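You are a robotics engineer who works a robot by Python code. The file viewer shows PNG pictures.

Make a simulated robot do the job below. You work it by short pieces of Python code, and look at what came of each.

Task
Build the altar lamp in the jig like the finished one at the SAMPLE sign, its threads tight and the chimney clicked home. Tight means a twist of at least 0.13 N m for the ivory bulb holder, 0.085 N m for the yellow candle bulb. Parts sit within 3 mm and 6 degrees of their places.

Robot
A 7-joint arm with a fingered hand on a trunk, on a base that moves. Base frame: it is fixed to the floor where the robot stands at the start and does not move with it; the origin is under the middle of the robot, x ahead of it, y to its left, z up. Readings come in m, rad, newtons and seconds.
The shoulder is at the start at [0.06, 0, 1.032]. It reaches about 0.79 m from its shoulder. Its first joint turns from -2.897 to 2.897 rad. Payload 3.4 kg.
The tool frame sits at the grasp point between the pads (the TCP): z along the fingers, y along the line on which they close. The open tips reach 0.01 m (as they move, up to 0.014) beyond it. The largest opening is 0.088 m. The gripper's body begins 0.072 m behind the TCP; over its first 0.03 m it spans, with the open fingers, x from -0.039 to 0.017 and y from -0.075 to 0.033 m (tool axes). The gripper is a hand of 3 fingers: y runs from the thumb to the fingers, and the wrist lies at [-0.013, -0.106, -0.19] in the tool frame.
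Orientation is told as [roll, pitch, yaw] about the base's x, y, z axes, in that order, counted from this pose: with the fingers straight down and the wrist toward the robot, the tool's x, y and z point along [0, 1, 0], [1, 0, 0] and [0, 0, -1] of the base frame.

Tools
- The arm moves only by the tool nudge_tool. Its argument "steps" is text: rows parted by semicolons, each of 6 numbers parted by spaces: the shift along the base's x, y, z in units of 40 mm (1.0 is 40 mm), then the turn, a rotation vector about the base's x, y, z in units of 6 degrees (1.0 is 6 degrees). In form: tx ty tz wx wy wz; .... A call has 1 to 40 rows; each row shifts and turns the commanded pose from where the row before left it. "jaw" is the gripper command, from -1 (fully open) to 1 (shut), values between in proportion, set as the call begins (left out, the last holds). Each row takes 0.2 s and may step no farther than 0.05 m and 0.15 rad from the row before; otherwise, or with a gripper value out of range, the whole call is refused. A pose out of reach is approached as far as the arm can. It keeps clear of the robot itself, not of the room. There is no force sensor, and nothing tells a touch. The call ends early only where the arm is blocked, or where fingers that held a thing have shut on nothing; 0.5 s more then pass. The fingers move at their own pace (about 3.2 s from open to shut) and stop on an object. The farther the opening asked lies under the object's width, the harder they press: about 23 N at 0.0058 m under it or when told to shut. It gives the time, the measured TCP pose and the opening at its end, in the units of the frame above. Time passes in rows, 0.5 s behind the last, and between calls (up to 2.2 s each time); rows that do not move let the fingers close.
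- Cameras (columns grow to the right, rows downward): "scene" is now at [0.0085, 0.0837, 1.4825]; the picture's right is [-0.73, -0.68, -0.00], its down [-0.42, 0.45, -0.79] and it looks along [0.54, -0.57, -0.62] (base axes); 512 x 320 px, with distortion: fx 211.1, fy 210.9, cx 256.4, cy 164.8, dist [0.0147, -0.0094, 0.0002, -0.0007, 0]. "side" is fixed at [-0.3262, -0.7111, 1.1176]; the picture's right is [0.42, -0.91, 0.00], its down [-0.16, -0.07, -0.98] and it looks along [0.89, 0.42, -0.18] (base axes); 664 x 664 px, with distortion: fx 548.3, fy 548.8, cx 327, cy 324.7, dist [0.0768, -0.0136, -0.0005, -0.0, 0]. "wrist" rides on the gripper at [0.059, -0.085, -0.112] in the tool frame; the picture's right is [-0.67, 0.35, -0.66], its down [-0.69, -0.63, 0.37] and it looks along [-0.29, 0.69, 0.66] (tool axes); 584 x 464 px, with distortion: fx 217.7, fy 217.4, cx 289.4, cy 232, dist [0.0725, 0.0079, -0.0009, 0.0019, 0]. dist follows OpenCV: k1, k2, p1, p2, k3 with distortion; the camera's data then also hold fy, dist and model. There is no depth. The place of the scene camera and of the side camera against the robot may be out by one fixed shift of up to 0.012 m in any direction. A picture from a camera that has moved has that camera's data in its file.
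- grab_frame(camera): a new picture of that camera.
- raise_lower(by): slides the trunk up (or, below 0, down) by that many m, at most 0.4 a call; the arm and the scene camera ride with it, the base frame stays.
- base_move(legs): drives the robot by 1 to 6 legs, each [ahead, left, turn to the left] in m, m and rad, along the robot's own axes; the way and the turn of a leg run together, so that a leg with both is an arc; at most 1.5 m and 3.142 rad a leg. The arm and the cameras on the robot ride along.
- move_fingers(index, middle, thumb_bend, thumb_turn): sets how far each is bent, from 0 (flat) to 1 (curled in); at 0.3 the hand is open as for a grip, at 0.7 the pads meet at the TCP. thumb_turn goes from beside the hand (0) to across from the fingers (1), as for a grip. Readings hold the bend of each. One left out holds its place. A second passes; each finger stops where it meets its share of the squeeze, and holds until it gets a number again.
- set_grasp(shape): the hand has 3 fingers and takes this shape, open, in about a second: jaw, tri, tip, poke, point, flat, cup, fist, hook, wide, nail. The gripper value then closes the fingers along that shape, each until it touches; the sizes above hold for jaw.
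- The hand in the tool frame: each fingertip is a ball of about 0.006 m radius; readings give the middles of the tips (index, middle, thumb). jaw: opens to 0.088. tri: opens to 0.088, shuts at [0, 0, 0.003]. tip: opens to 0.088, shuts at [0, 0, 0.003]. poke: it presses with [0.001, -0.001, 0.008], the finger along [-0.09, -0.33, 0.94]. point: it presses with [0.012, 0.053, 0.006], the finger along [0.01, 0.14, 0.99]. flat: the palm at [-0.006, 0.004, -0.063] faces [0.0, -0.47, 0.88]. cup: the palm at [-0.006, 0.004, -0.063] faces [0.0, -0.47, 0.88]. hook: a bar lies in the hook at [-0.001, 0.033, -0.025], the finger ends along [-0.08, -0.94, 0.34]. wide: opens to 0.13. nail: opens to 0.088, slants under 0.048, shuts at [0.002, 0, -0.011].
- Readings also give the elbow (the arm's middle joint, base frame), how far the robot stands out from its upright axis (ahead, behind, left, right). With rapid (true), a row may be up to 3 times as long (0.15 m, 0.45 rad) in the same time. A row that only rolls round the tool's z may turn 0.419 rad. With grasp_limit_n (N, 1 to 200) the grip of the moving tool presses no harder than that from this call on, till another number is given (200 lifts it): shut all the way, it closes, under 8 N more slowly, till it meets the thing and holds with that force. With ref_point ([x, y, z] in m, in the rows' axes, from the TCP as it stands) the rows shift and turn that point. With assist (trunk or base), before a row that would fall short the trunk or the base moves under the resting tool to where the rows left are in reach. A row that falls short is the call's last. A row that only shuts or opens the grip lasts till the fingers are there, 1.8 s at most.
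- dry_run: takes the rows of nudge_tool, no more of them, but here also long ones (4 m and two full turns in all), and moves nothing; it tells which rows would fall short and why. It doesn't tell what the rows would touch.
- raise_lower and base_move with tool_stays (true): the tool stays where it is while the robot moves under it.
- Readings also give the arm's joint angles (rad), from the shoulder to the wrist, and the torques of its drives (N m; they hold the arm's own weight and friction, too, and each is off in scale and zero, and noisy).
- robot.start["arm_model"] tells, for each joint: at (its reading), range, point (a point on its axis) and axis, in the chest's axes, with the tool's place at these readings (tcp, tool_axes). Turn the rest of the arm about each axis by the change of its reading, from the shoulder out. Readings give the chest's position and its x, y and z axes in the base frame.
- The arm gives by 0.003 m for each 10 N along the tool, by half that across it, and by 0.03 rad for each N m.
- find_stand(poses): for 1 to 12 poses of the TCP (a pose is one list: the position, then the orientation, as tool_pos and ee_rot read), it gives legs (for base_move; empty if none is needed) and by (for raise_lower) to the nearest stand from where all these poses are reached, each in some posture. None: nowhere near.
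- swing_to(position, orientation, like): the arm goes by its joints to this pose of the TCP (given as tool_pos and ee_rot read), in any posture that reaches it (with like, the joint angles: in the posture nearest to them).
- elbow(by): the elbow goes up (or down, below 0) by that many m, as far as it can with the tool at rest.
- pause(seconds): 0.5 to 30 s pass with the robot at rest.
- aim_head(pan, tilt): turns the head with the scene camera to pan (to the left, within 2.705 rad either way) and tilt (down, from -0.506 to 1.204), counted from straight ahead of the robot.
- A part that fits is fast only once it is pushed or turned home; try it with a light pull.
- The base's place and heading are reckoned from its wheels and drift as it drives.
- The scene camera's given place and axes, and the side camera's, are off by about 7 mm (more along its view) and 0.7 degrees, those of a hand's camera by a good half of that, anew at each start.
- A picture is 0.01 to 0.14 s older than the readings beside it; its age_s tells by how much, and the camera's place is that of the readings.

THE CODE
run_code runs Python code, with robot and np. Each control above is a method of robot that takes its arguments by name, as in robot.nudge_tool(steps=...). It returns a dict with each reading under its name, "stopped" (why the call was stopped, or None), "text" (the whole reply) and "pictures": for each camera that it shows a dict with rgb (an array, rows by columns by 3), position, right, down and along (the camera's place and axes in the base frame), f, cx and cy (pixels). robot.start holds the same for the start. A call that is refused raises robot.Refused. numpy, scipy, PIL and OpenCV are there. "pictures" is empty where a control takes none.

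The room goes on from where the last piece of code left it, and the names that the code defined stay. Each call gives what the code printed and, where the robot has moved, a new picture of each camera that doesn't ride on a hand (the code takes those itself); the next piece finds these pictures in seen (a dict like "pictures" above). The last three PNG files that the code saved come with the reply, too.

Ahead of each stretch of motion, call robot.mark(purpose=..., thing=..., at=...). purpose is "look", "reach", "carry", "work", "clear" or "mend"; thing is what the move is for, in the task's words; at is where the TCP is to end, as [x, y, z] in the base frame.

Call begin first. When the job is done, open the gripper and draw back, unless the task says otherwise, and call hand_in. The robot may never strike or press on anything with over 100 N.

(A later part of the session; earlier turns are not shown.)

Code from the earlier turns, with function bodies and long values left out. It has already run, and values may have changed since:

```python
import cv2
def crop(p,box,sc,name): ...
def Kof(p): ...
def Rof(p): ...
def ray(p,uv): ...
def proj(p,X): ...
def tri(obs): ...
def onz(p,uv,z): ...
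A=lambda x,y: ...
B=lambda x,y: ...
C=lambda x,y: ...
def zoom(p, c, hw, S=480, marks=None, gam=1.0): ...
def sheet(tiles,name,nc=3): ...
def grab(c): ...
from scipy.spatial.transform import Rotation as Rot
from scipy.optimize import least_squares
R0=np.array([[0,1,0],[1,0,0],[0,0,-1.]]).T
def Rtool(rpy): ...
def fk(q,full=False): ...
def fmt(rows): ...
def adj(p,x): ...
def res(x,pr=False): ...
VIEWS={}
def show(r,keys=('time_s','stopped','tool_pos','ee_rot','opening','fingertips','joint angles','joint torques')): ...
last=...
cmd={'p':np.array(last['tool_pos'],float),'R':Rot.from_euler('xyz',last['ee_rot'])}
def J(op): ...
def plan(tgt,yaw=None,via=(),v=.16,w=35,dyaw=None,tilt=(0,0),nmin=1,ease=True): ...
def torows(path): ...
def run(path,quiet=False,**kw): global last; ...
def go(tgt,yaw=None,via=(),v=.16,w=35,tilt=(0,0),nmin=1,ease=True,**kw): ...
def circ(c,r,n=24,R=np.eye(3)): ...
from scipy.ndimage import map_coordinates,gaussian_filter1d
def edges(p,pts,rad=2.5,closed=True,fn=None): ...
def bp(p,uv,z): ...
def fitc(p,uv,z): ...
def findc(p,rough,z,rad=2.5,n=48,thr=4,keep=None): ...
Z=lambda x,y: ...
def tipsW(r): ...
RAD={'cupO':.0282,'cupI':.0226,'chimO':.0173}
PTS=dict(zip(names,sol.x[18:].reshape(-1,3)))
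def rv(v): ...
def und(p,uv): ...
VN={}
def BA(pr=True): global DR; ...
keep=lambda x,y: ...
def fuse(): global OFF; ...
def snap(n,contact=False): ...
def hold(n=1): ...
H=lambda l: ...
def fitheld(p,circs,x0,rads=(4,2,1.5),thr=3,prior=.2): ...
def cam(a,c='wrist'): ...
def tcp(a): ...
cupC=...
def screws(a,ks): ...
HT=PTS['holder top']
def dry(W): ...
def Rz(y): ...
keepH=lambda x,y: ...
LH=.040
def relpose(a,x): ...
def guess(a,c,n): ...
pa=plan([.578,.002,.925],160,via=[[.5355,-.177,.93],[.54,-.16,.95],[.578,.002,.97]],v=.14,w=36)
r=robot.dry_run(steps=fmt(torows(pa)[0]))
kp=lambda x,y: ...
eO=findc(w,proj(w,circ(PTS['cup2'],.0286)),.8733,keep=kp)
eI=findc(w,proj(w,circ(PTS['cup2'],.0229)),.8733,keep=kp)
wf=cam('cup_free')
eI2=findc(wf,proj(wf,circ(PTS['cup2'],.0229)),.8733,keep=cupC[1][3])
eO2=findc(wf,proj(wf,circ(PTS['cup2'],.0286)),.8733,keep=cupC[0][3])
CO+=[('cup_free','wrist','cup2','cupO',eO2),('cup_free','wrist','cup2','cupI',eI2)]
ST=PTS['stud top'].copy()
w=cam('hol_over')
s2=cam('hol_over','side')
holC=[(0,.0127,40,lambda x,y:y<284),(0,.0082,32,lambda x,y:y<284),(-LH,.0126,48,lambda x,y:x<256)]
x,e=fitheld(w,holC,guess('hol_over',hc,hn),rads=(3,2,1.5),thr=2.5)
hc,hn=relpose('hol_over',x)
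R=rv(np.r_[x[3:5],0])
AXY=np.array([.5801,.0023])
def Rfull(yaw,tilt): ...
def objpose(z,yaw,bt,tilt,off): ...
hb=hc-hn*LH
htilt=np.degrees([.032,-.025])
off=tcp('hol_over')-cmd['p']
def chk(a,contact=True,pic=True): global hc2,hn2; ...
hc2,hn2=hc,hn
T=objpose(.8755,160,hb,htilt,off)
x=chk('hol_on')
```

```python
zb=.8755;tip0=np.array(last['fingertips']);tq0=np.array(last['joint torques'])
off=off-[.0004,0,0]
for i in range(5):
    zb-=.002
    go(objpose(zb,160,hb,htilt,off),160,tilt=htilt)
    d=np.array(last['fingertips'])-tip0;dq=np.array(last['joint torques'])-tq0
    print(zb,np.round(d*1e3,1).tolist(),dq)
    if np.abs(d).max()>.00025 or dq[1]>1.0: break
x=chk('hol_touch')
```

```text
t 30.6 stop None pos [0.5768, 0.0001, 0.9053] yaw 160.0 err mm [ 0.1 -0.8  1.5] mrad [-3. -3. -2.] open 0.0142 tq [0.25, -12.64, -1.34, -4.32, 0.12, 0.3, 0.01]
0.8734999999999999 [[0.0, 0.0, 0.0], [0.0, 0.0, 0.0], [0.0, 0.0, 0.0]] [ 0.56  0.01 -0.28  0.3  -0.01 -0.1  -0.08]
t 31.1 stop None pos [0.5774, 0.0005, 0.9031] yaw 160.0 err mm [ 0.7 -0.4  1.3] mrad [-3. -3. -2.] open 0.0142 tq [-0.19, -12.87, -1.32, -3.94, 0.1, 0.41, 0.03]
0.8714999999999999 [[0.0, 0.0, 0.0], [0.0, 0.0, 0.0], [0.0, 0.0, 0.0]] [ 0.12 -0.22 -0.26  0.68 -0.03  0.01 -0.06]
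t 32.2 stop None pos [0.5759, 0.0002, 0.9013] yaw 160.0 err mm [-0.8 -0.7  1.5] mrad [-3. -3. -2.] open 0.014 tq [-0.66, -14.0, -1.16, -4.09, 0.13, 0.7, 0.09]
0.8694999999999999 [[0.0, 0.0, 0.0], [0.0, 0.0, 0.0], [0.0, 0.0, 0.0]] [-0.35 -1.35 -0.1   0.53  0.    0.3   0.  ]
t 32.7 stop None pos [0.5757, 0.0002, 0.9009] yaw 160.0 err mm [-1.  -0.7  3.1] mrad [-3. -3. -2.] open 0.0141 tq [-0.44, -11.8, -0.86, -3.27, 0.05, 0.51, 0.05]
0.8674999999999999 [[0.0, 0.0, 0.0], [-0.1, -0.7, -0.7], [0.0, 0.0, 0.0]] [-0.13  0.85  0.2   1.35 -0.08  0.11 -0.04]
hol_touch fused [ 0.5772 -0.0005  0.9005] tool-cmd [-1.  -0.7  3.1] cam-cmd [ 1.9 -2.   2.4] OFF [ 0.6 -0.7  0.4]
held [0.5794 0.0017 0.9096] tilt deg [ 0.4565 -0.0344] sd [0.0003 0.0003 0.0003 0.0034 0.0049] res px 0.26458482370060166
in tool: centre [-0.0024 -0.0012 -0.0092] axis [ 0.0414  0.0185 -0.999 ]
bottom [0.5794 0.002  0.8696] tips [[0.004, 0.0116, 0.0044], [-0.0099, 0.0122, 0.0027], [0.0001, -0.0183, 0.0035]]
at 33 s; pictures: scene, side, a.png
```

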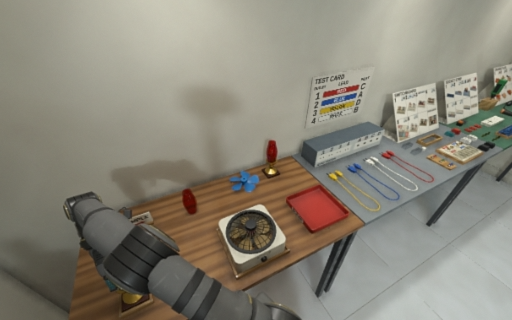

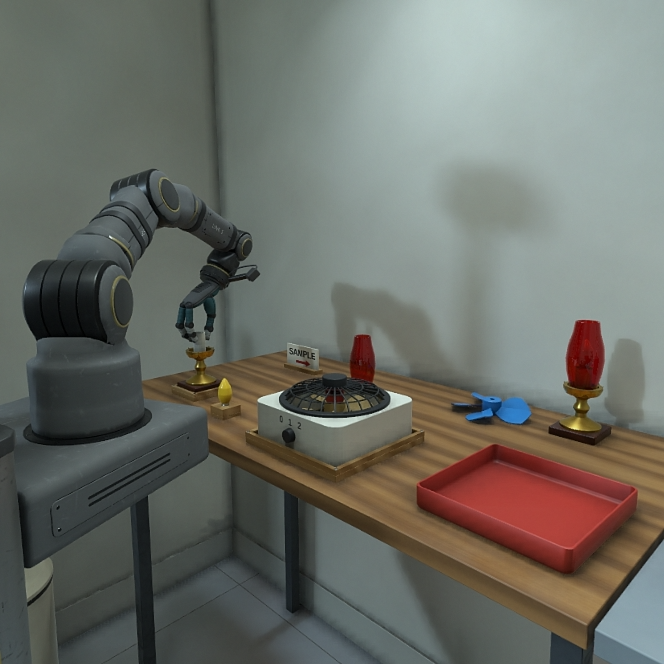

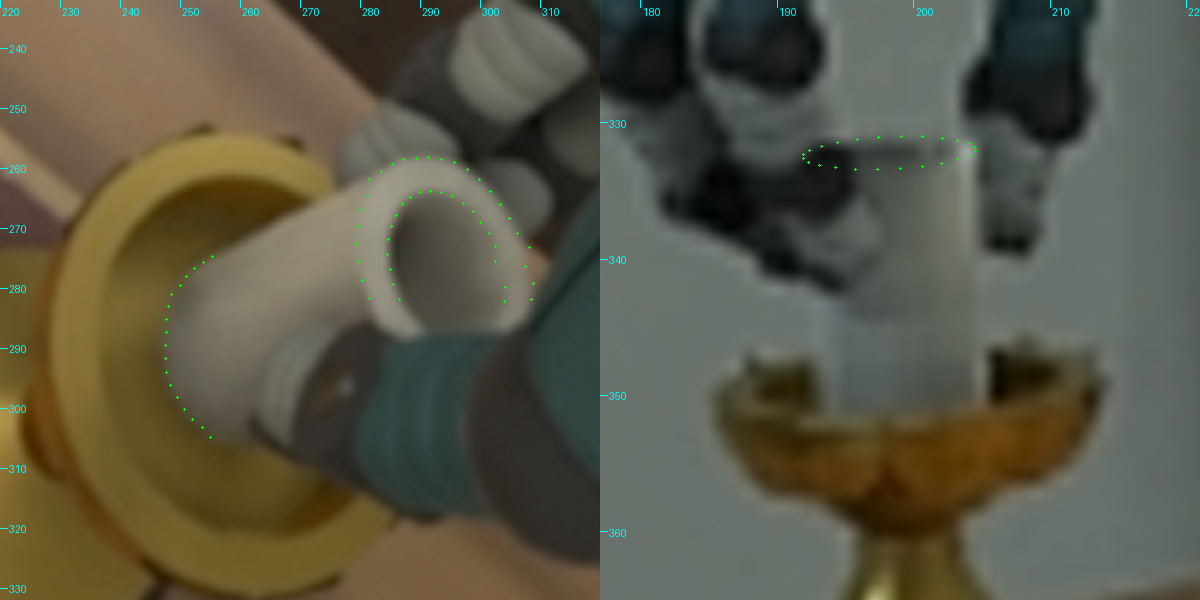

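```python
robot.mark(purpose='work',thing='ivory bulb holder',at=[.580,.002,.895])
def helix(y1,z0,z1,bt,tilt,off,step=8.0):
    y0=cmd['yaw'];N=int(np.ceil(abs(y1-y0)/step))
    wt=np.ones(N) if N<3 else np.r_[.5,np.ones(N-1),.5];f=np.cumsum(wt)/wt.sum()
    d0=cmd['p']-objpose(z0,y0,bt,tilt,off);t0=np.array(cmd['tilt'])-tilt
    out=[]
    for i,a in enumerate(f):
        k=max(0,1-(i+1)/min(4,len(f)))
        out.append((objpose(z0+(z1-z0)*a,y0+(y1-y0)*a,bt,tilt,off)+k*d0,y0+(y1-y0)*a,np.array(tilt)+k*t0))
    return out
def cupshift(a,mask):
    """where the fixed cup appears, minus where it is: the error of the view's place"""
    w=cam(a);c=PTS['cup2']
    x,e=fitheld(w,[(0,RAD['cupO'],72,mask),(0,RAD['cupI'],72,mask)],np.r_[c,0,0],rads=(3,2,1.5),thr=3,prior=.003)
    return x[:3]-c,e
def maskH(x,y): return x<243 or (y<270-(x-250)*.5 and x<274) or (y>311 and x<266)
def chk(a,pic=True):
    global hc2,hn2
    import io,contextlib
    with contextlib.redirect_stdout(io.StringIO()):
        v=snap(a,contact=True);w=cam(a);s2=cam(a,'side')
        x,e=fitheld(w,holC,guess(a,hc2,hn2),rads=(3,2,1.5),thr=2.5);hc2,hn2=relpose(a,x);R=rv(np.r_[x[3:5],0])
        d,e2=cupshift(a,maskH)
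    print(a,'in tool',hc2,hn2[:2],'tilt',np.degrees(x[3:]).round(1),'bottom',x[:3]-R[:,2]*LH,'vs cup',x[:3]-R[:,2]*LH-d,'tcp-cmd',tcp(a)-cmd['p'],'tips',last['fingertips'],'elbow',last['elbow'])
    TL.extend([zoom(w,(270,282),50,450,np.r_[e,e2],gam=.8),zoom(s2,(199,343),22,450)])
    return x
TL=[]
print(cupshift('hol_touch',maskH)[0])
run(helix(72,zb,zb-.0005,hb,htilt,off));zb-=.0005
x=chk('h1a');sheet(TL,'a.png',4)
```

```text
held [0.5801 0.0015 0.873 ] tilt deg [0.0597 0.0964] sd [0.0002 0.0002 0.0004 0.0031 0.0033] res px 0.10426446025790635
[-0.0005 -0.0004 -0.0002]
t 35.5 stop None pos [0.5767, 0.0038, 0.8993] yaw 72.0 err mm [-0.2 -1.1  2. ] mrad [2. 0. 0.] open 0.0141 tq [-0.63, -8.83, -1.52, -3.59, 0.28, 0.21, 0.13]
h1a in tool [-0.0025 -0.0016 -0.0096] [0.0358 0.0211] tilt [ 0.2 -0.3] bottom [0.5795 0.0012 0.8698] vs cup [0.5796 0.0022 0.8694] tcp-cmd [ 0.0003 -0.0013  0.003 ] tips [[0.0054, 0.0114, 0.0039], [-0.0104, 0.0134, 0.0033], [-0.0013, -0.0176, 0.0025]] elbow [0.2971, -0.0907, 1.2559]
at 35 s; pictures: scene, side, a.png
```

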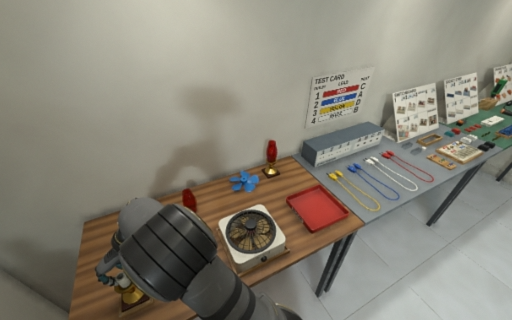

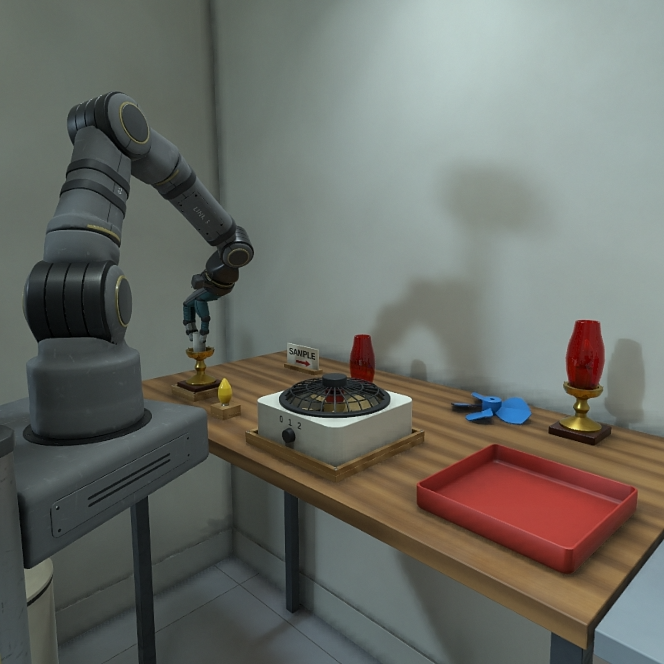

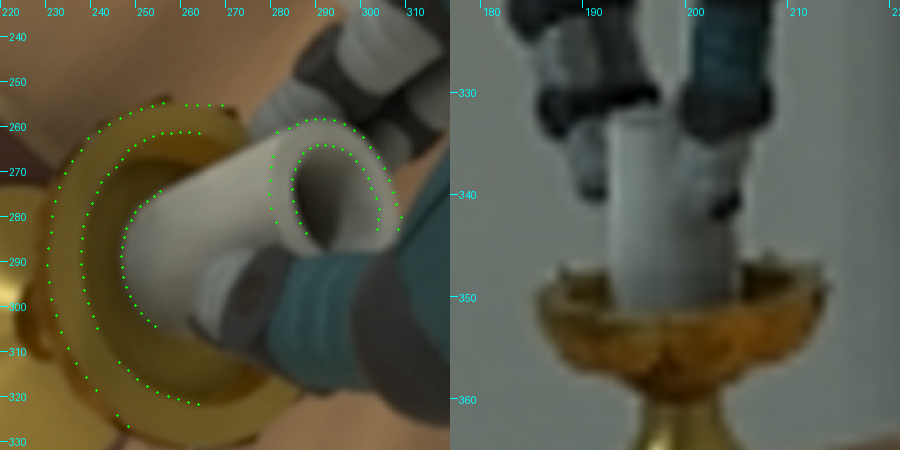

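```python
TL=[]
run(helix(-24,zb,zb-.0004,hb,htilt,off));zb-=.0004
x=chk('h1b')
pa=helix(-120,zb,zb-.0005,hb,htilt,off);r=robot.dry_run(steps=fmt(torows(pa)[0]));print(r['text'])
if 'fall short' not in r['text'] and np.abs(x[3:]).max()<.04 and last['elbow'][2]>1.15:
    run(pa);zb-=.0005;x=chk('h1c')
sheet(TL,'a.png',4);print(last['text'])
```

```text
t 38.7 stop None pos [0.5811, 0.0028, 0.8989] yaw -24.0 err mm [-0.1 -1.8  2. ] mrad [ 3. -0.  3.] open 0.0143 tq [-0.57, -6.38, -4.55, -3.4, 0.1, -0.14, 0.05]
h1b in tool [-0.0012 -0.0015 -0.0099] [0.0456 0.0199] tilt [-0.7  0.1] bottom [0.5791 0.0014 0.8694] vs cup [0.5799 0.0022 0.8685] tcp-cmd [ 0.0002 -0.0019  0.0026] tips [[0.0052, 0.0118, 0.0037], [-0.0088, 0.0133, 0.0023], [0.0007, -0.0172, 0.0023]] elbow [0.183, 0.0644, 1.193]
every row is in reach
fingertips at the last pose, as now bent (base frame): [[0.578, -0.014, 0.895], [0.566, -0.008, 0.896], [0.589, 0.013, 0.896]]
t 41.7 stop None pos [0.5804, 0.0006, 0.8995] yaw -120.0 err mm [0.1 0.3 3.1] mrad [-0. -2.  0.] open 0.0144 tq [0.48, -11.5, -6.12, -0.92, -0.71, 0.37, 0.11]
h1c in tool [-0.0018 -0.0016 -0.0096] [0.0446 0.0233] tilt [0.2 0.6] bottom [0.5786 0.0033 0.8687] vs cup [0.5796 0.0024 0.8683] tcp-cmd [-0.0005  0.0002  0.0028] tips [[0.0049, 0.0113, 0.0041], [-0.0088, 0.0133, 0.0023], [-0.0002, -0.0183, 0.003]] elbow [0.306, 0.0806, 1.0768]
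time_s: 41.7
tool_pos: [0.5804, 0.0006, 0.8995]
ee_rot: [0.034, -0.024, -2.094]
opening: 0.0144
shape: jaw
bend: [0.65, 0.64, 0.6, 1.0]
fingertips: [[0.0049, 0.0113, 0.0041], [-0.0088, 0.0133, 0.0023], [-0.0002, -0.0183, 0.003]]
joint angles: [-1.157, 1.393, -1.513, 1.189, 0.761, 1.857, 1.981]
joint torques: [0.48, -11.5, -6.12, -0.92, -0.71, 0.37, 0.11]
elbow: [0.306, 0.0806, 1.0768]
joints allow a turn about the tool's z of: [0.873, -5.76]
trunk travel left (down, up): [-0.505, 0.085]
robot x, y, heading: [0.1111, -0.1413, 0.003]
stands out: [0.587, 0.258, 0.307, 0.26]
chest position: [0.1129, -0.1409, 1.0315]
chest axes: [[1.0, 0.0005, 0.0], [-0.0005, 1.0, -0.0013], [0.0, 0.0013, 1.0]]
head pan, tilt: [-0.819, 0.667]
at 42 s; pictures: scene, side, a.png
```

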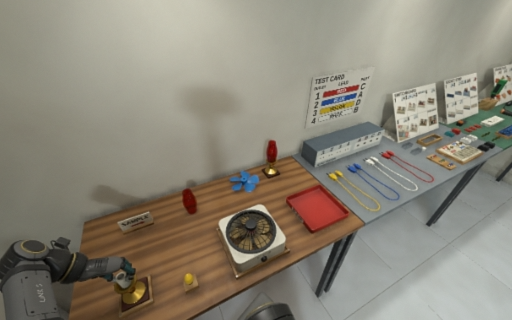

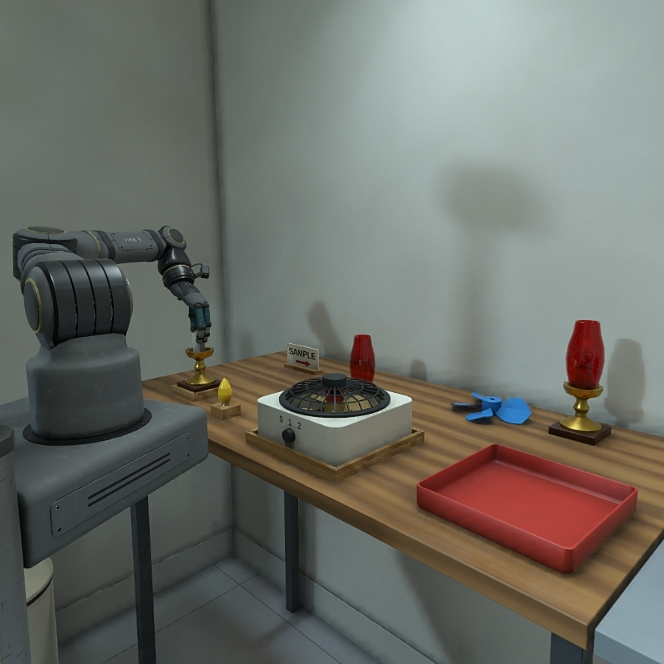

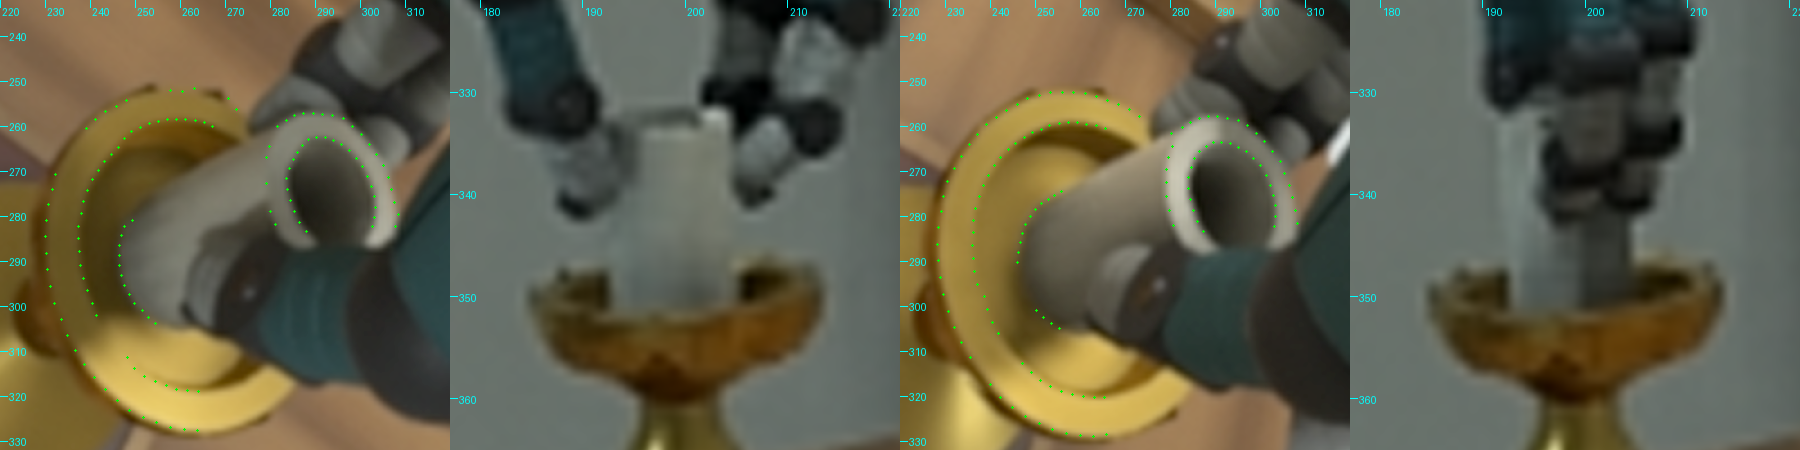

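```python
def rewind(y1,T,op=.046,step=13):
    y0=cmd['yaw'];p0=cmd['p'].copy();t0=np.array(cmd['tilt'],float);pa=hold(1)
    for a,dy in((.3,4),(.7,12),(1,20)): pa.append((p0+(T-p0)*a,y0+dy,t0*(1-a)))
    N=int(np.ceil((y1-y0-20)/step));wt=np.r_[np.ones(N-1),.65,.35]
    for a in np.cumsum(wt)/wt.sum(): pa.append((T.copy(),y0+20+(y1-y0-20)*a,np.zeros(2)))
    r=robot.dry_run(steps=fmt(torows(pa)[0]))
    assert 'fall short' not in r['text'],r['text']
    return run(pa,jaw=J(op))
Z0=np.zeros(2);hb=np.array([-.0015,-.001,.0305]);off=np.array([.0007,-.0006,.0006]);AXY=np.array([.5798,.0023])
zb=.8683
rewind(160,objpose(zb,160,hb,Z0,off))
TL=[];hc2=np.array([-.0015,-.001,-.0095]);hn2=np.array([0,0,-1.])
x=chk('h2open');sheet(TL,'a.png',4);show(last)
```

```text
t 48.4 stop None pos [0.5779, 0.0001, 0.9001] yaw 160.0 err mm [ 0.3 -1.7  1.9] mrad [-2. -3.  1.] open 0.0456 tq [-0.4, -13.13, -1.05, -4.3, 0.07, 0.49, 0.06]
h2open in tool [-0.0023 -0.0004 -0.0085] [ 0.004  -0.0107] tilt [0.3 0.3] bottom [0.5792 0.0025 0.8686] vs cup [0.5798 0.0022 0.8687] tcp-cmd [ 0.0006 -0.0016  0.002 ] tips [[0.0049, 0.0288, 0.0036], [-0.0083, 0.0292, 0.0035], [-0.0001, -0.0304, 0.0027]] elbow [0.3826, -0.0641, 1.1693]
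{'time_s': 48.4, 'stopped': None, 'tool_pos': [0.5779, 0.0001, 0.9001], 'ee_rot': [0.001, 0.004, 2.794], 'opening': 0.0456, 'fingertips': [[0.0049, 0.0288, 0.0036], [-0.0083, 0.0292, 0.0035], [-0.0001, -0.0304, 0.0027]], 'joint angles': [-0.394, 0.885, -0.298, 1.086, 0.522, 1.787, -2.704], 'joint torques': [-0.4, -13.13, -1.05, -4.3, 0.07, 0.49, 0.06]}
at 48 s; pictures: scene, side, a.png
```

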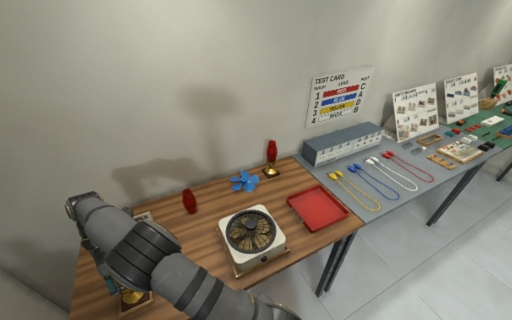

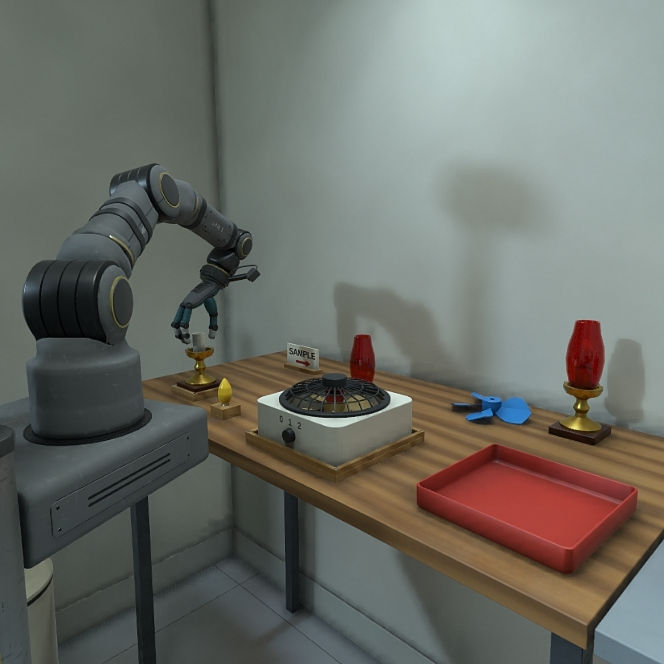

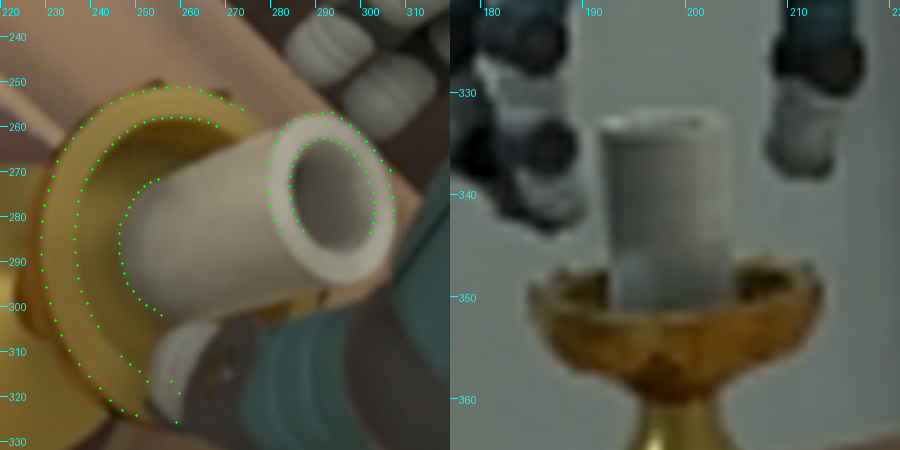

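```python
TL=[]
run(hold(1),jaw=1,grasp_limit_n=14);x=chk('h2grip')
run(helix(-128,zb,zb-.0025,hb,Z0,off));zb-=.0025
x=chk('h2c');sheet(TL,'a.png',4)
```

```text
t 50.1 stop None pos [0.5774, -0.0, 0.9001] yaw 160.0 err mm [-0.2 -1.8  1.9] mrad [-2. -2.  1.] open 0.0175 tq [-0.24, -13.33, -0.99, -4.98, 0.36, 0.16, 0.02]
h2grip in tool [-0.003  -0.0006 -0.0082] [ 0.0036 -0.0081] tilt [0.2 0.3] bottom [0.5792 0.0029 0.8684] vs cup [0.5798 0.0024 0.8684] tcp-cmd [ 0.0001 -0.0017  0.002 ] tips [[0.0049, 0.0119, 0.003], [-0.009, 0.0142, 0.0029], [0.0002, -0.0169, 0.0016]] elbow [0.3827, -0.0655, 1.1727]
t 58.1 stop None pos [0.5784, 0.0001, 0.898] yaw -128.0 err mm [-1.3 -1.1  2.3] mrad [-5. -3. -6.] open 0.0167 tq [-0.72, -11.32, -3.32, -1.42, 0.45, 0.72, -0.03]
h2c in tool [-0.0018 -0.0012 -0.0094] [ 0.015  -0.0014] tilt [0.2 0.5] bottom [0.5782 0.0018 0.8677] vs cup [0.5797 0.0025 0.867 ] tcp-cmd [-0.0004 -0.0017  0.0026] tips [[0.0049, 0.0119, 0.003], [-0.0101, 0.0135, 0.0031], [0.0005, -0.0169, 0.002]] elbow [0.3224, 0.0678, 1.0854]
at 58 s; pictures: scene, side, a.png
```

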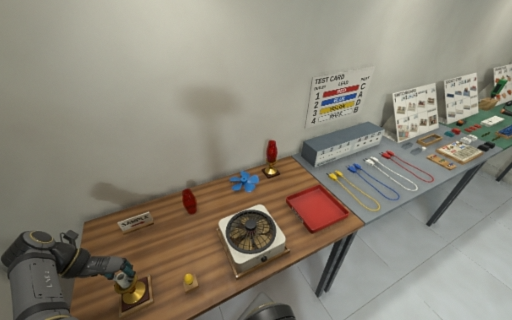

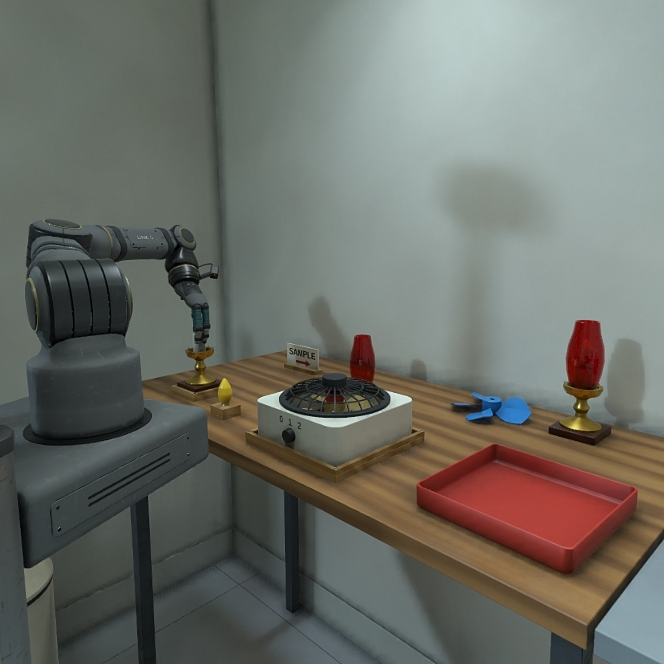

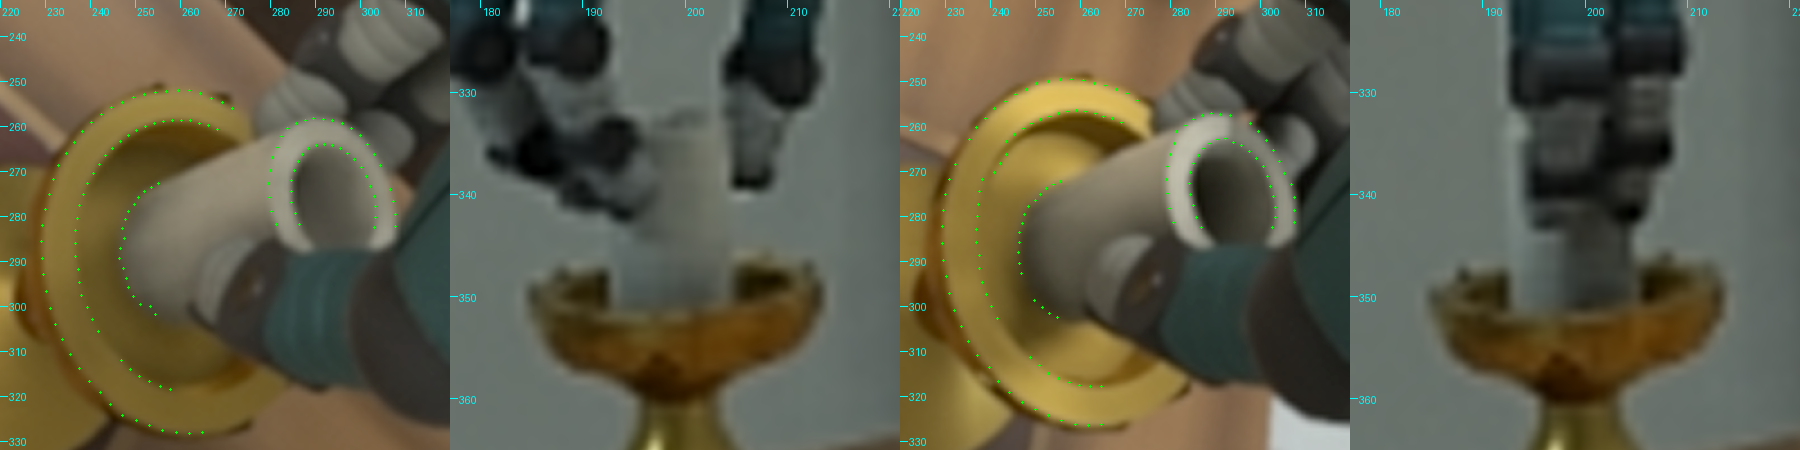

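```python
TL=[];off=np.array([.0002,-.0012,.0012]);zb=.8670
rewind(172,objpose(zb,172,hb,Z0,off),op=.042,step=14);x=chk('h3open')
run(hold(1),jaw=1,grasp_limit_n=14)
pa=helix(-140,zb,zb-.0019,hb,Z0,off);r=robot.dry_run(steps=fmt(torows(pa)[0]));print(r['text'])
if 'fall short' not in r['text']:
    run(pa);zb-=.0019
    x=chk('h3c')
sheet(TL,'a.png',4)
```

```text
t 64.8 stop None pos [0.5777, 0.0022, 0.8978] yaw 172.0 err mm [-0.7  0.   1.5] mrad [0. 2. 2.] open 0.0405 tq [0.14, -13.54, 0.02, -4.22, 0.07, 0.39, 0.06]
h3open in tool [-0.     -0.0009 -0.0105] [ 0.0057 -0.006 ] tilt [0.4 0.3] bottom [0.5789 0.0021 0.8679] vs cup [0.5799 0.0023 0.8671] tcp-cmd [-0.0002 -0.0002  0.001 ] tips [[0.0056, 0.0268, 0.0038], [-0.0089, 0.0257, 0.0033], [0.0008, -0.028, 0.0035]] elbow [0.391, -0.0777, 1.1661]
t 66.3 stop None pos [0.5783, 0.0001, 0.898] yaw 172.0 err mm [-0.1 -2.1  1.7] mrad [ 1. -1. -2.] open 0.0171 tq [-0.07, -12.86, -0.03, -4.88, 0.22, 0.53, 0.07]
every row is in reach
fingertips at the last pose, as now bent (base frame): [[0.572, -0.013, 0.894], [0.563, -0.001, 0.895], [0.592, 0.012, 0.895]]
t 74.9 stop None pos [0.5791, -0.0005, 0.8964] yaw -140.0 err mm [-0.7 -2.2  2. ] mrad [-7.  2. -1.] open 0.0147 tq [-0.77, -13.52, -5.38, -1.78, -0.55, 0.6, 0.1]
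h3c in tool [-0.0018 -0.0003 -0.0089] [0.0086 0.0019] tilt [0.1 0.3] bottom [0.5783 0.0018 0.8656] vs cup [0.5797 0.0025 0.8657] tcp-cmd [-0.0004 -0.0017  0.0022] tips [[0.0039, 0.0128, 0.0039], [-0.009, 0.0139, 0.0036], [-0.0007, -0.016, 0.0034]] elbow [0.344, 0.0465, 1.0989]
at 75 s; pictures: scene, side, a.png
```

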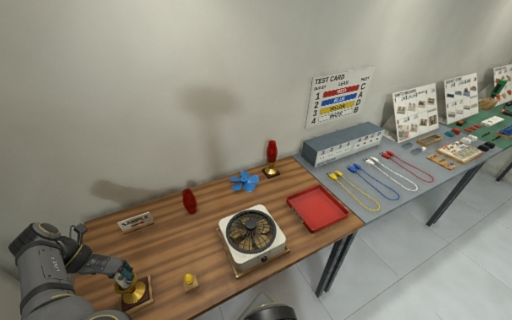

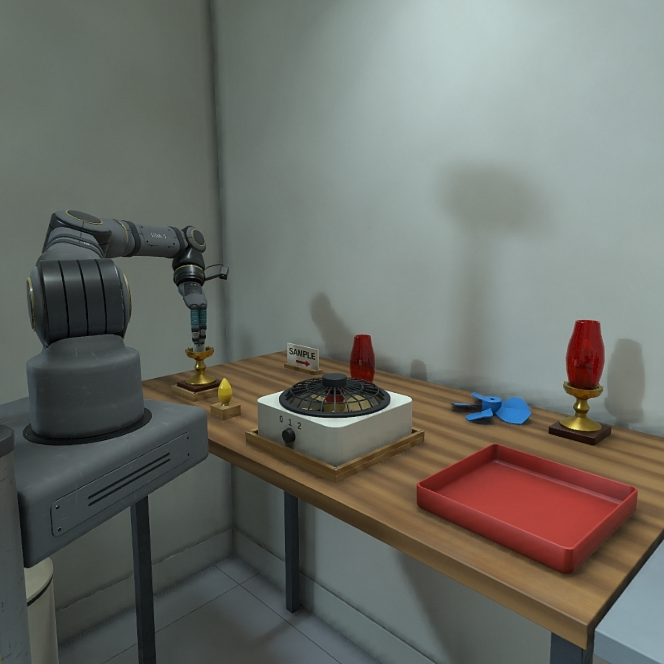

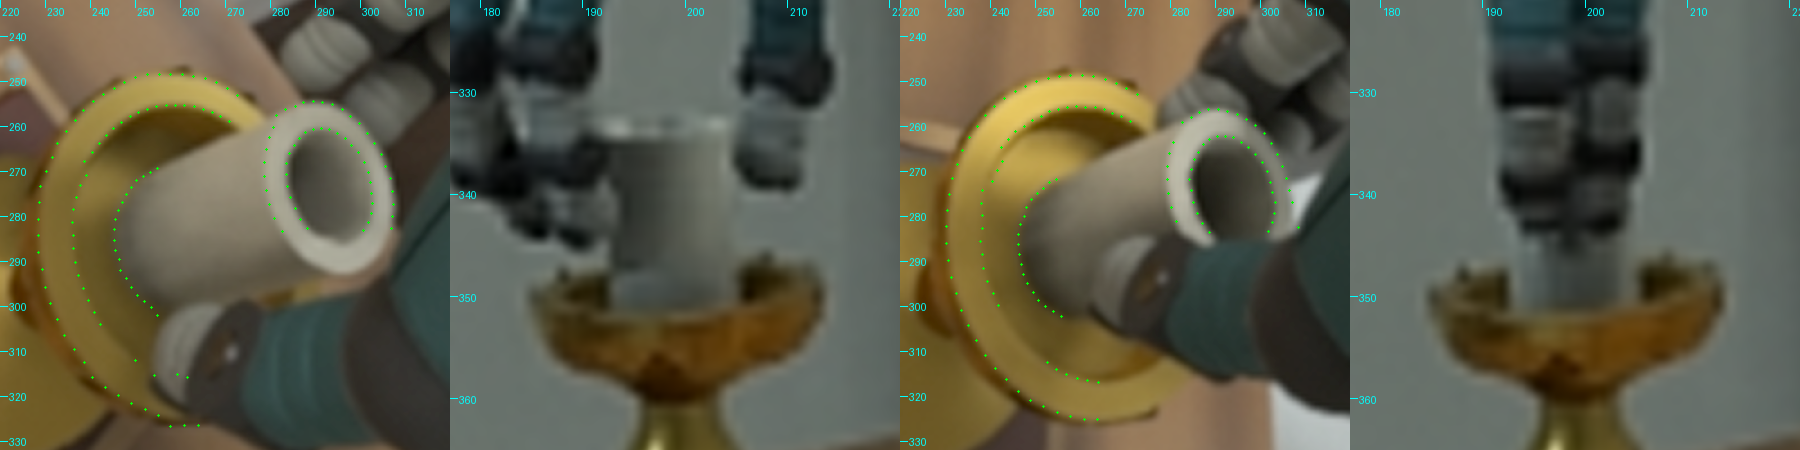

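```python
TL=[];zb=.8657
rewind(172,objpose(zb,172,hb,Z0,off),op=.042,step=14);x=chk('h4open')
run(hold(1),jaw=1,grasp_limit_n=14)
run(helix(12,zb,zb-.001,hb,Z0,off));zb-=.001;x=chk('h4b')
sheet(TL,'a.png',4)
```

```text
t 81.8 stop None pos [0.5774, 0.0004, 0.8968] yaw 172.0 err mm [-1.  -1.8  1.8] mrad [ 2. -2. -1.] open 0.0417 tq [-0.74, -12.63, 1.05, -4.69, 0.08, 0.49, 0.03]
h4open in tool [-0.0013 -0.0018 -0.0082] [ 0.0031 -0.0062] tilt [0.4 0.2] bottom [0.5793 0.002  0.8656] vs cup [0.5801 0.0022 0.8663] tcp-cmd [-0.0009 -0.0014  0.0024] tips [[0.0043, 0.0273, 0.003], [-0.0088, 0.027, 0.0037], [0.0008, -0.0285, 0.0018]] elbow [0.3995, -0.1033, 1.1631]
t 83.6 stop None pos [0.5778, -0.0001, 0.8969] yaw 172.0 err mm [-0.6 -2.3  1.9] mrad [-0. -2. -3.] open 0.0171 tq [-0.88, -13.93, 1.72, -4.55, 0.56, 0.42, 0.04]
t 88.4 stop None pos [0.578, 0.0046, 0.898] yaw 12.0 err mm [-2.3 -0.6  4. ] mrad [0. 4. 1.] open 0.0168 tq [-0.19, -7.09, -0.91, -4.45, -0.01, -0.43, 0.08]
h4b in tool [-0.0033 -0.0004 -0.0066] [ 0.0071 -0.0139] tilt [-0.2 -0.6] bottom [0.5799 0.001  0.8649] vs cup [0.5818 0.0016 0.8627] tcp-cmd [-0.0012 -0.0007  0.0043] tips [[0.0053, 0.013, 0.002], [-0.0089, 0.0125, 0.0035], [0.0002, -0.0173, 0.0018]] elbow [0.2419, -0.0907, 1.2802]
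at 88 s; pictures: scene, side, a.png
```

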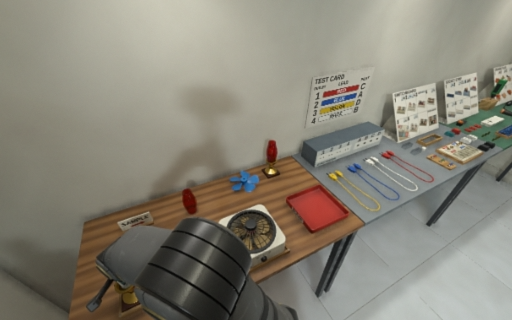

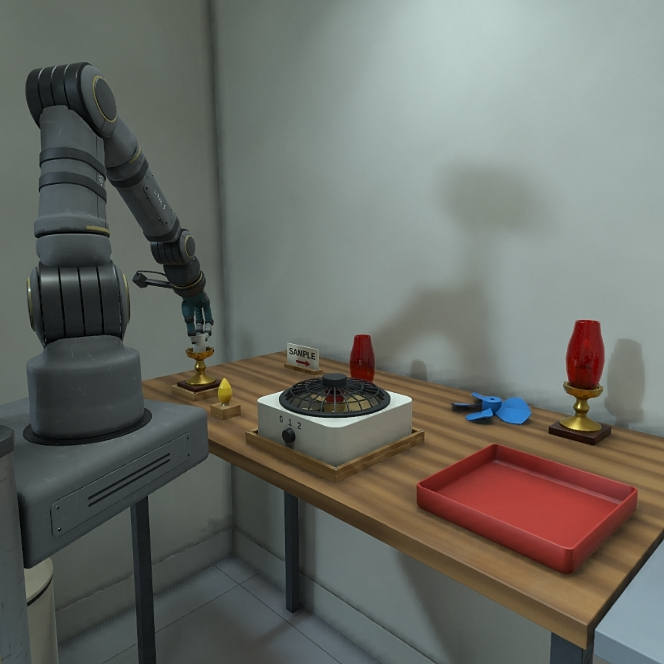

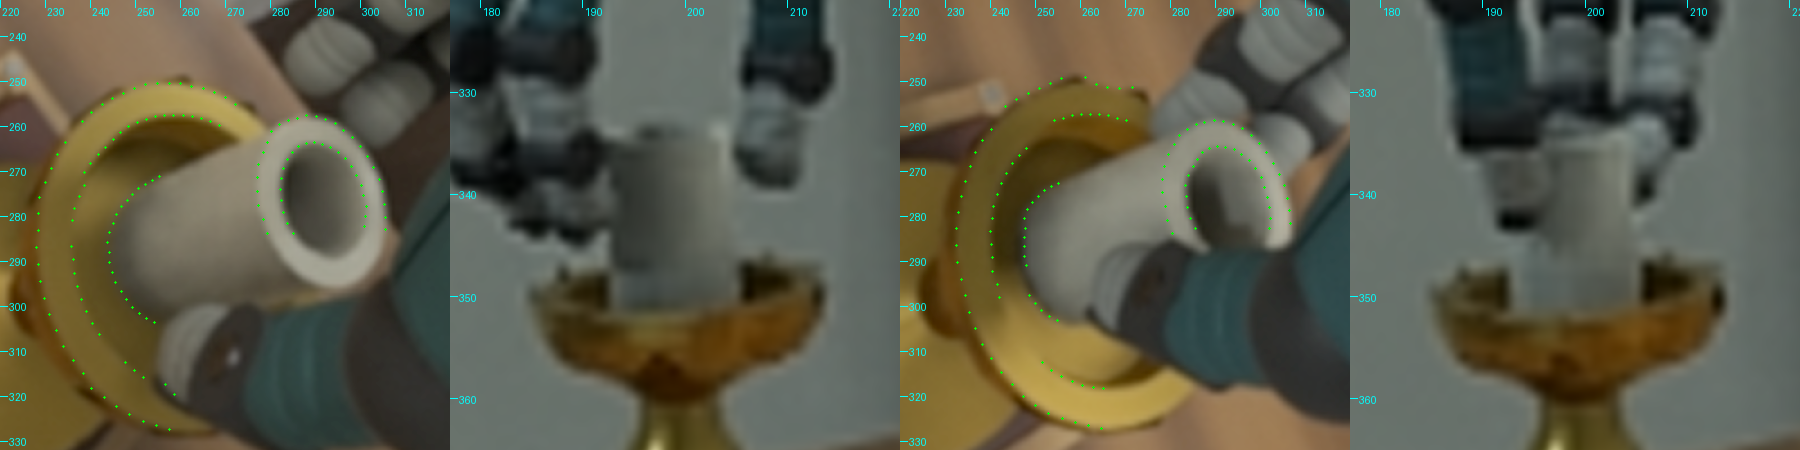

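```python
def reg(a,b,box):
    x0,y0,x1,y1=box;yy,xx=np.mgrid[y0:y1,x0:x1]
    A_=cv2.GaussianBlur(a.astype(float),(0,0),.7);B_=cv2.GaussianBlur(b.astype(float),(0,0),.7);ta=A_[yy,xx]
    def f(t): return (np.stack([map_coordinates(B_[y0-6:y1+6,x0-6:x1+6,k],[yy-y0+6+t[1],xx-x0+6+t[0]],order=3) for k in range(3)],-1)*t[2]-ta).ravel()
    return least_squares(f,[0.01,0.01,1],loss='soft_l1',f_scale=4,diff_step=1e-2).x[:2]
ref=VIEWS['hol_pre']['side']['rgb']
def lamp(a):
    b=VIEWS[a]['side']['rgb'];print(a,'cup px',reg(ref,b,(183,353,217,371)).round(2),'foot px',reg(ref,b,(174,372,216,390)).round(2))
for a in ['hol_over','hol_touch','h1a','h1b','h1c','h2open','h2c','h3open','h3c','h4open','h4b']: lamp(a)
sheet([zoom(VIEWS[a]['side'],(199,365),36,500) for a in('hol_touch','h4open','h4b')]+[zoom(VIEWS[a]['wrist'],(225,300),90,500) for a in('hol_touch','h4open','h4b')],'a.png')
```

```text
hol_over cup px [ 0.   -0.02] foot px [-0.1   0.02]
hol_touch cup px [ 0.02 -0.02] foot px [-0.09  0.03]
h1a cup px [ 0.02 -0.01] foot px [-0.07  0.08]
h1b cup px [-0.29  0.1 ] foot px [-0.27  0.04]
h1c cup px [-0.45  0.06] foot px [-0.45  0.03]
h2open cup px [-0.43  0.03] foot px [-0.44  0.03]
h2c cup px [-0.31  0.11] foot px [-0.3   0.06]
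h3open cup px [-0.3   0.09] foot px [-0.3   0.08]
h3c cup px [-0.35  0.05] foot px [-0.28  0.01]
h4open cup px [-0.24  0.05] foot px [-0.29  0.04]
h4b cup px [-0.23  0.09] foot px [-0.28  0.05]
at 88 s; pictures: a.png
```

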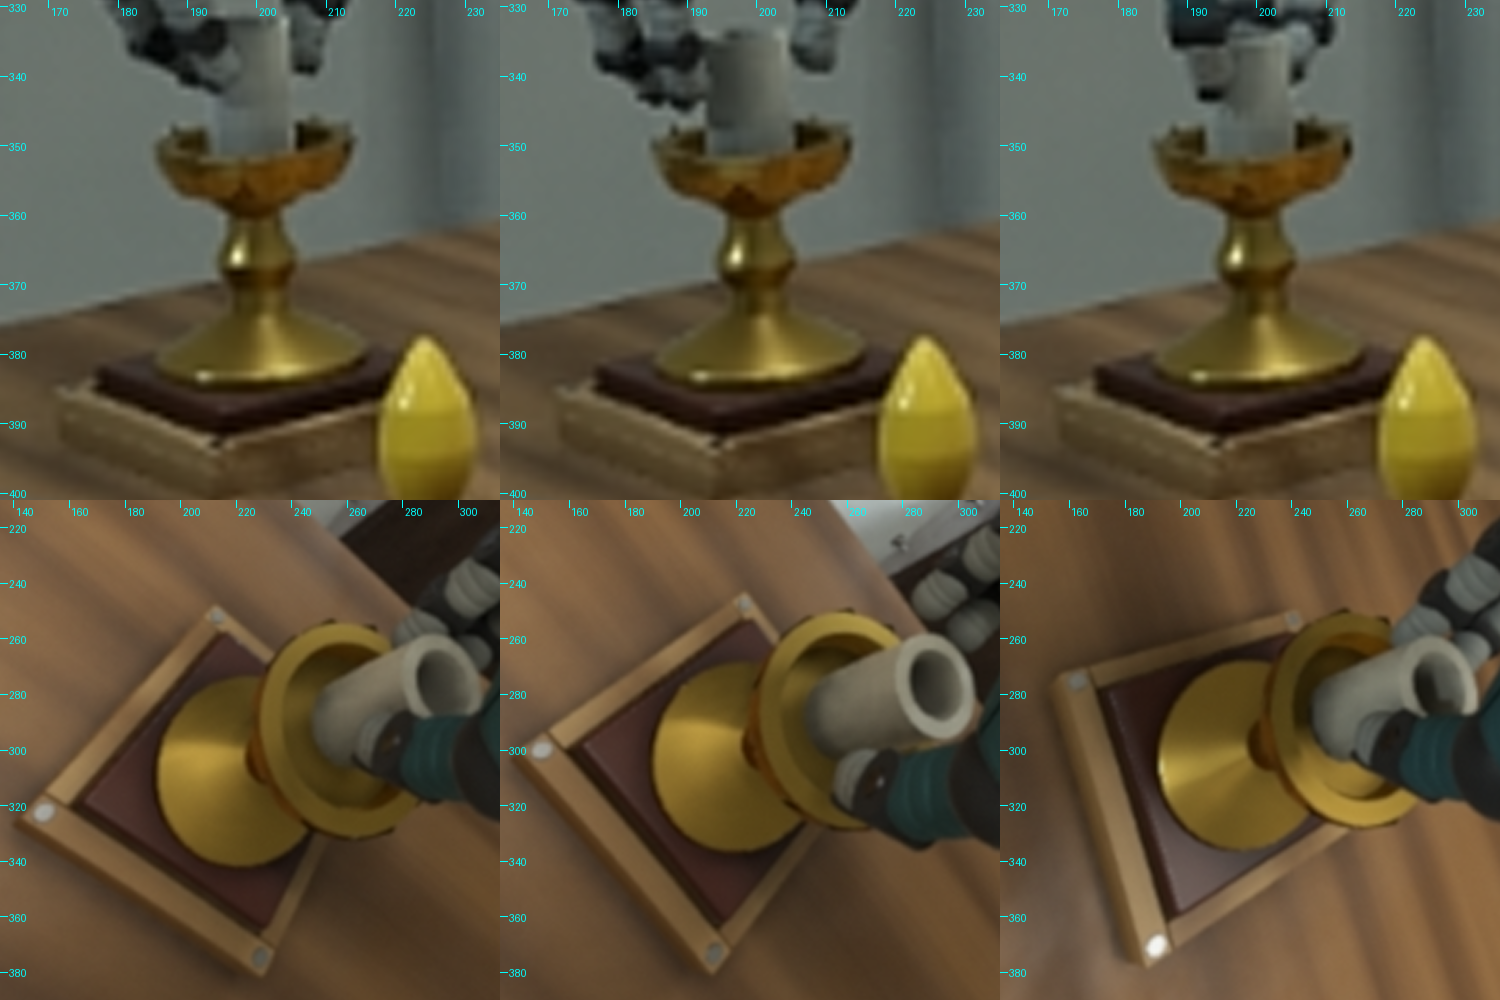

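```python
TL=[]
run(helix(-140,zb,zb-.0014,hb,Z0,off));zb-=.0014;x=chk('h4c');lamp('h4c')
zb=.8643;off=np.array([-.0003,-.0014,.0020])
rewind(172,objpose(zb,172,hb,Z0,off),op=.042,step=14);x=chk('h5open');lamp('h5open')
sheet(TL,'a.png',4)
```

```text
t 93.0 stop None pos [0.5792, 0.0003, 0.8968] yaw -140.0 err mm [-0.6 -1.4  4.2] mrad [-3.  2. -4.] open 0.0174 tq [-1.16, -12.85, -4.43, -2.77, -0.11, 0.43, 0.0]
h4c in tool [-0.0022 -0.0008 -0.0076] [0.0072 0.0007] tilt [0.2 0.4] bottom [0.5786 0.0027 0.8645] vs cup [0.5794 0.0024 0.8639] tcp-cmd [-0.0001 -0.0014  0.0043] tips [[0.0053, 0.013, 0.002], [-0.0089, 0.0125, 0.0035], [0.001, -0.0174, 0.0033]] elbow [0.342, 0.043, 1.1079]
h4c cup px [-0.43  0.07] foot px [-0.43  0.03]
t 100.2 stop None pos [0.5779, 0.0003, 0.8965] yaw 172.0 err mm [-1.  -2.1  3.7] mrad [-1. -5. -1.] open 0.04 tq [-0.25, -13.42, 1.15, -3.88, 0.11, 0.45, 0.04]
h5open in tool [-0.0021 -0.0002 -0.0085] [ 0.0061 -0.0108] tilt [0.4 0.3] bottom [0.5789 0.0032 0.8655] vs cup [0.5801 0.0023 0.8649] tcp-cmd [-0.0002 -0.0015  0.0042] tips [[0.005, 0.0271, 0.0044], [-0.0095, 0.0265, 0.0036], [0.0001, -0.0272, 0.0029]] elbow [0.4018, -0.1157, 1.1613]
h5open cup px [-0.43  0.03] foot px [-0.46  0.06]
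at 100 s; pictures: scene, side, a.png
```

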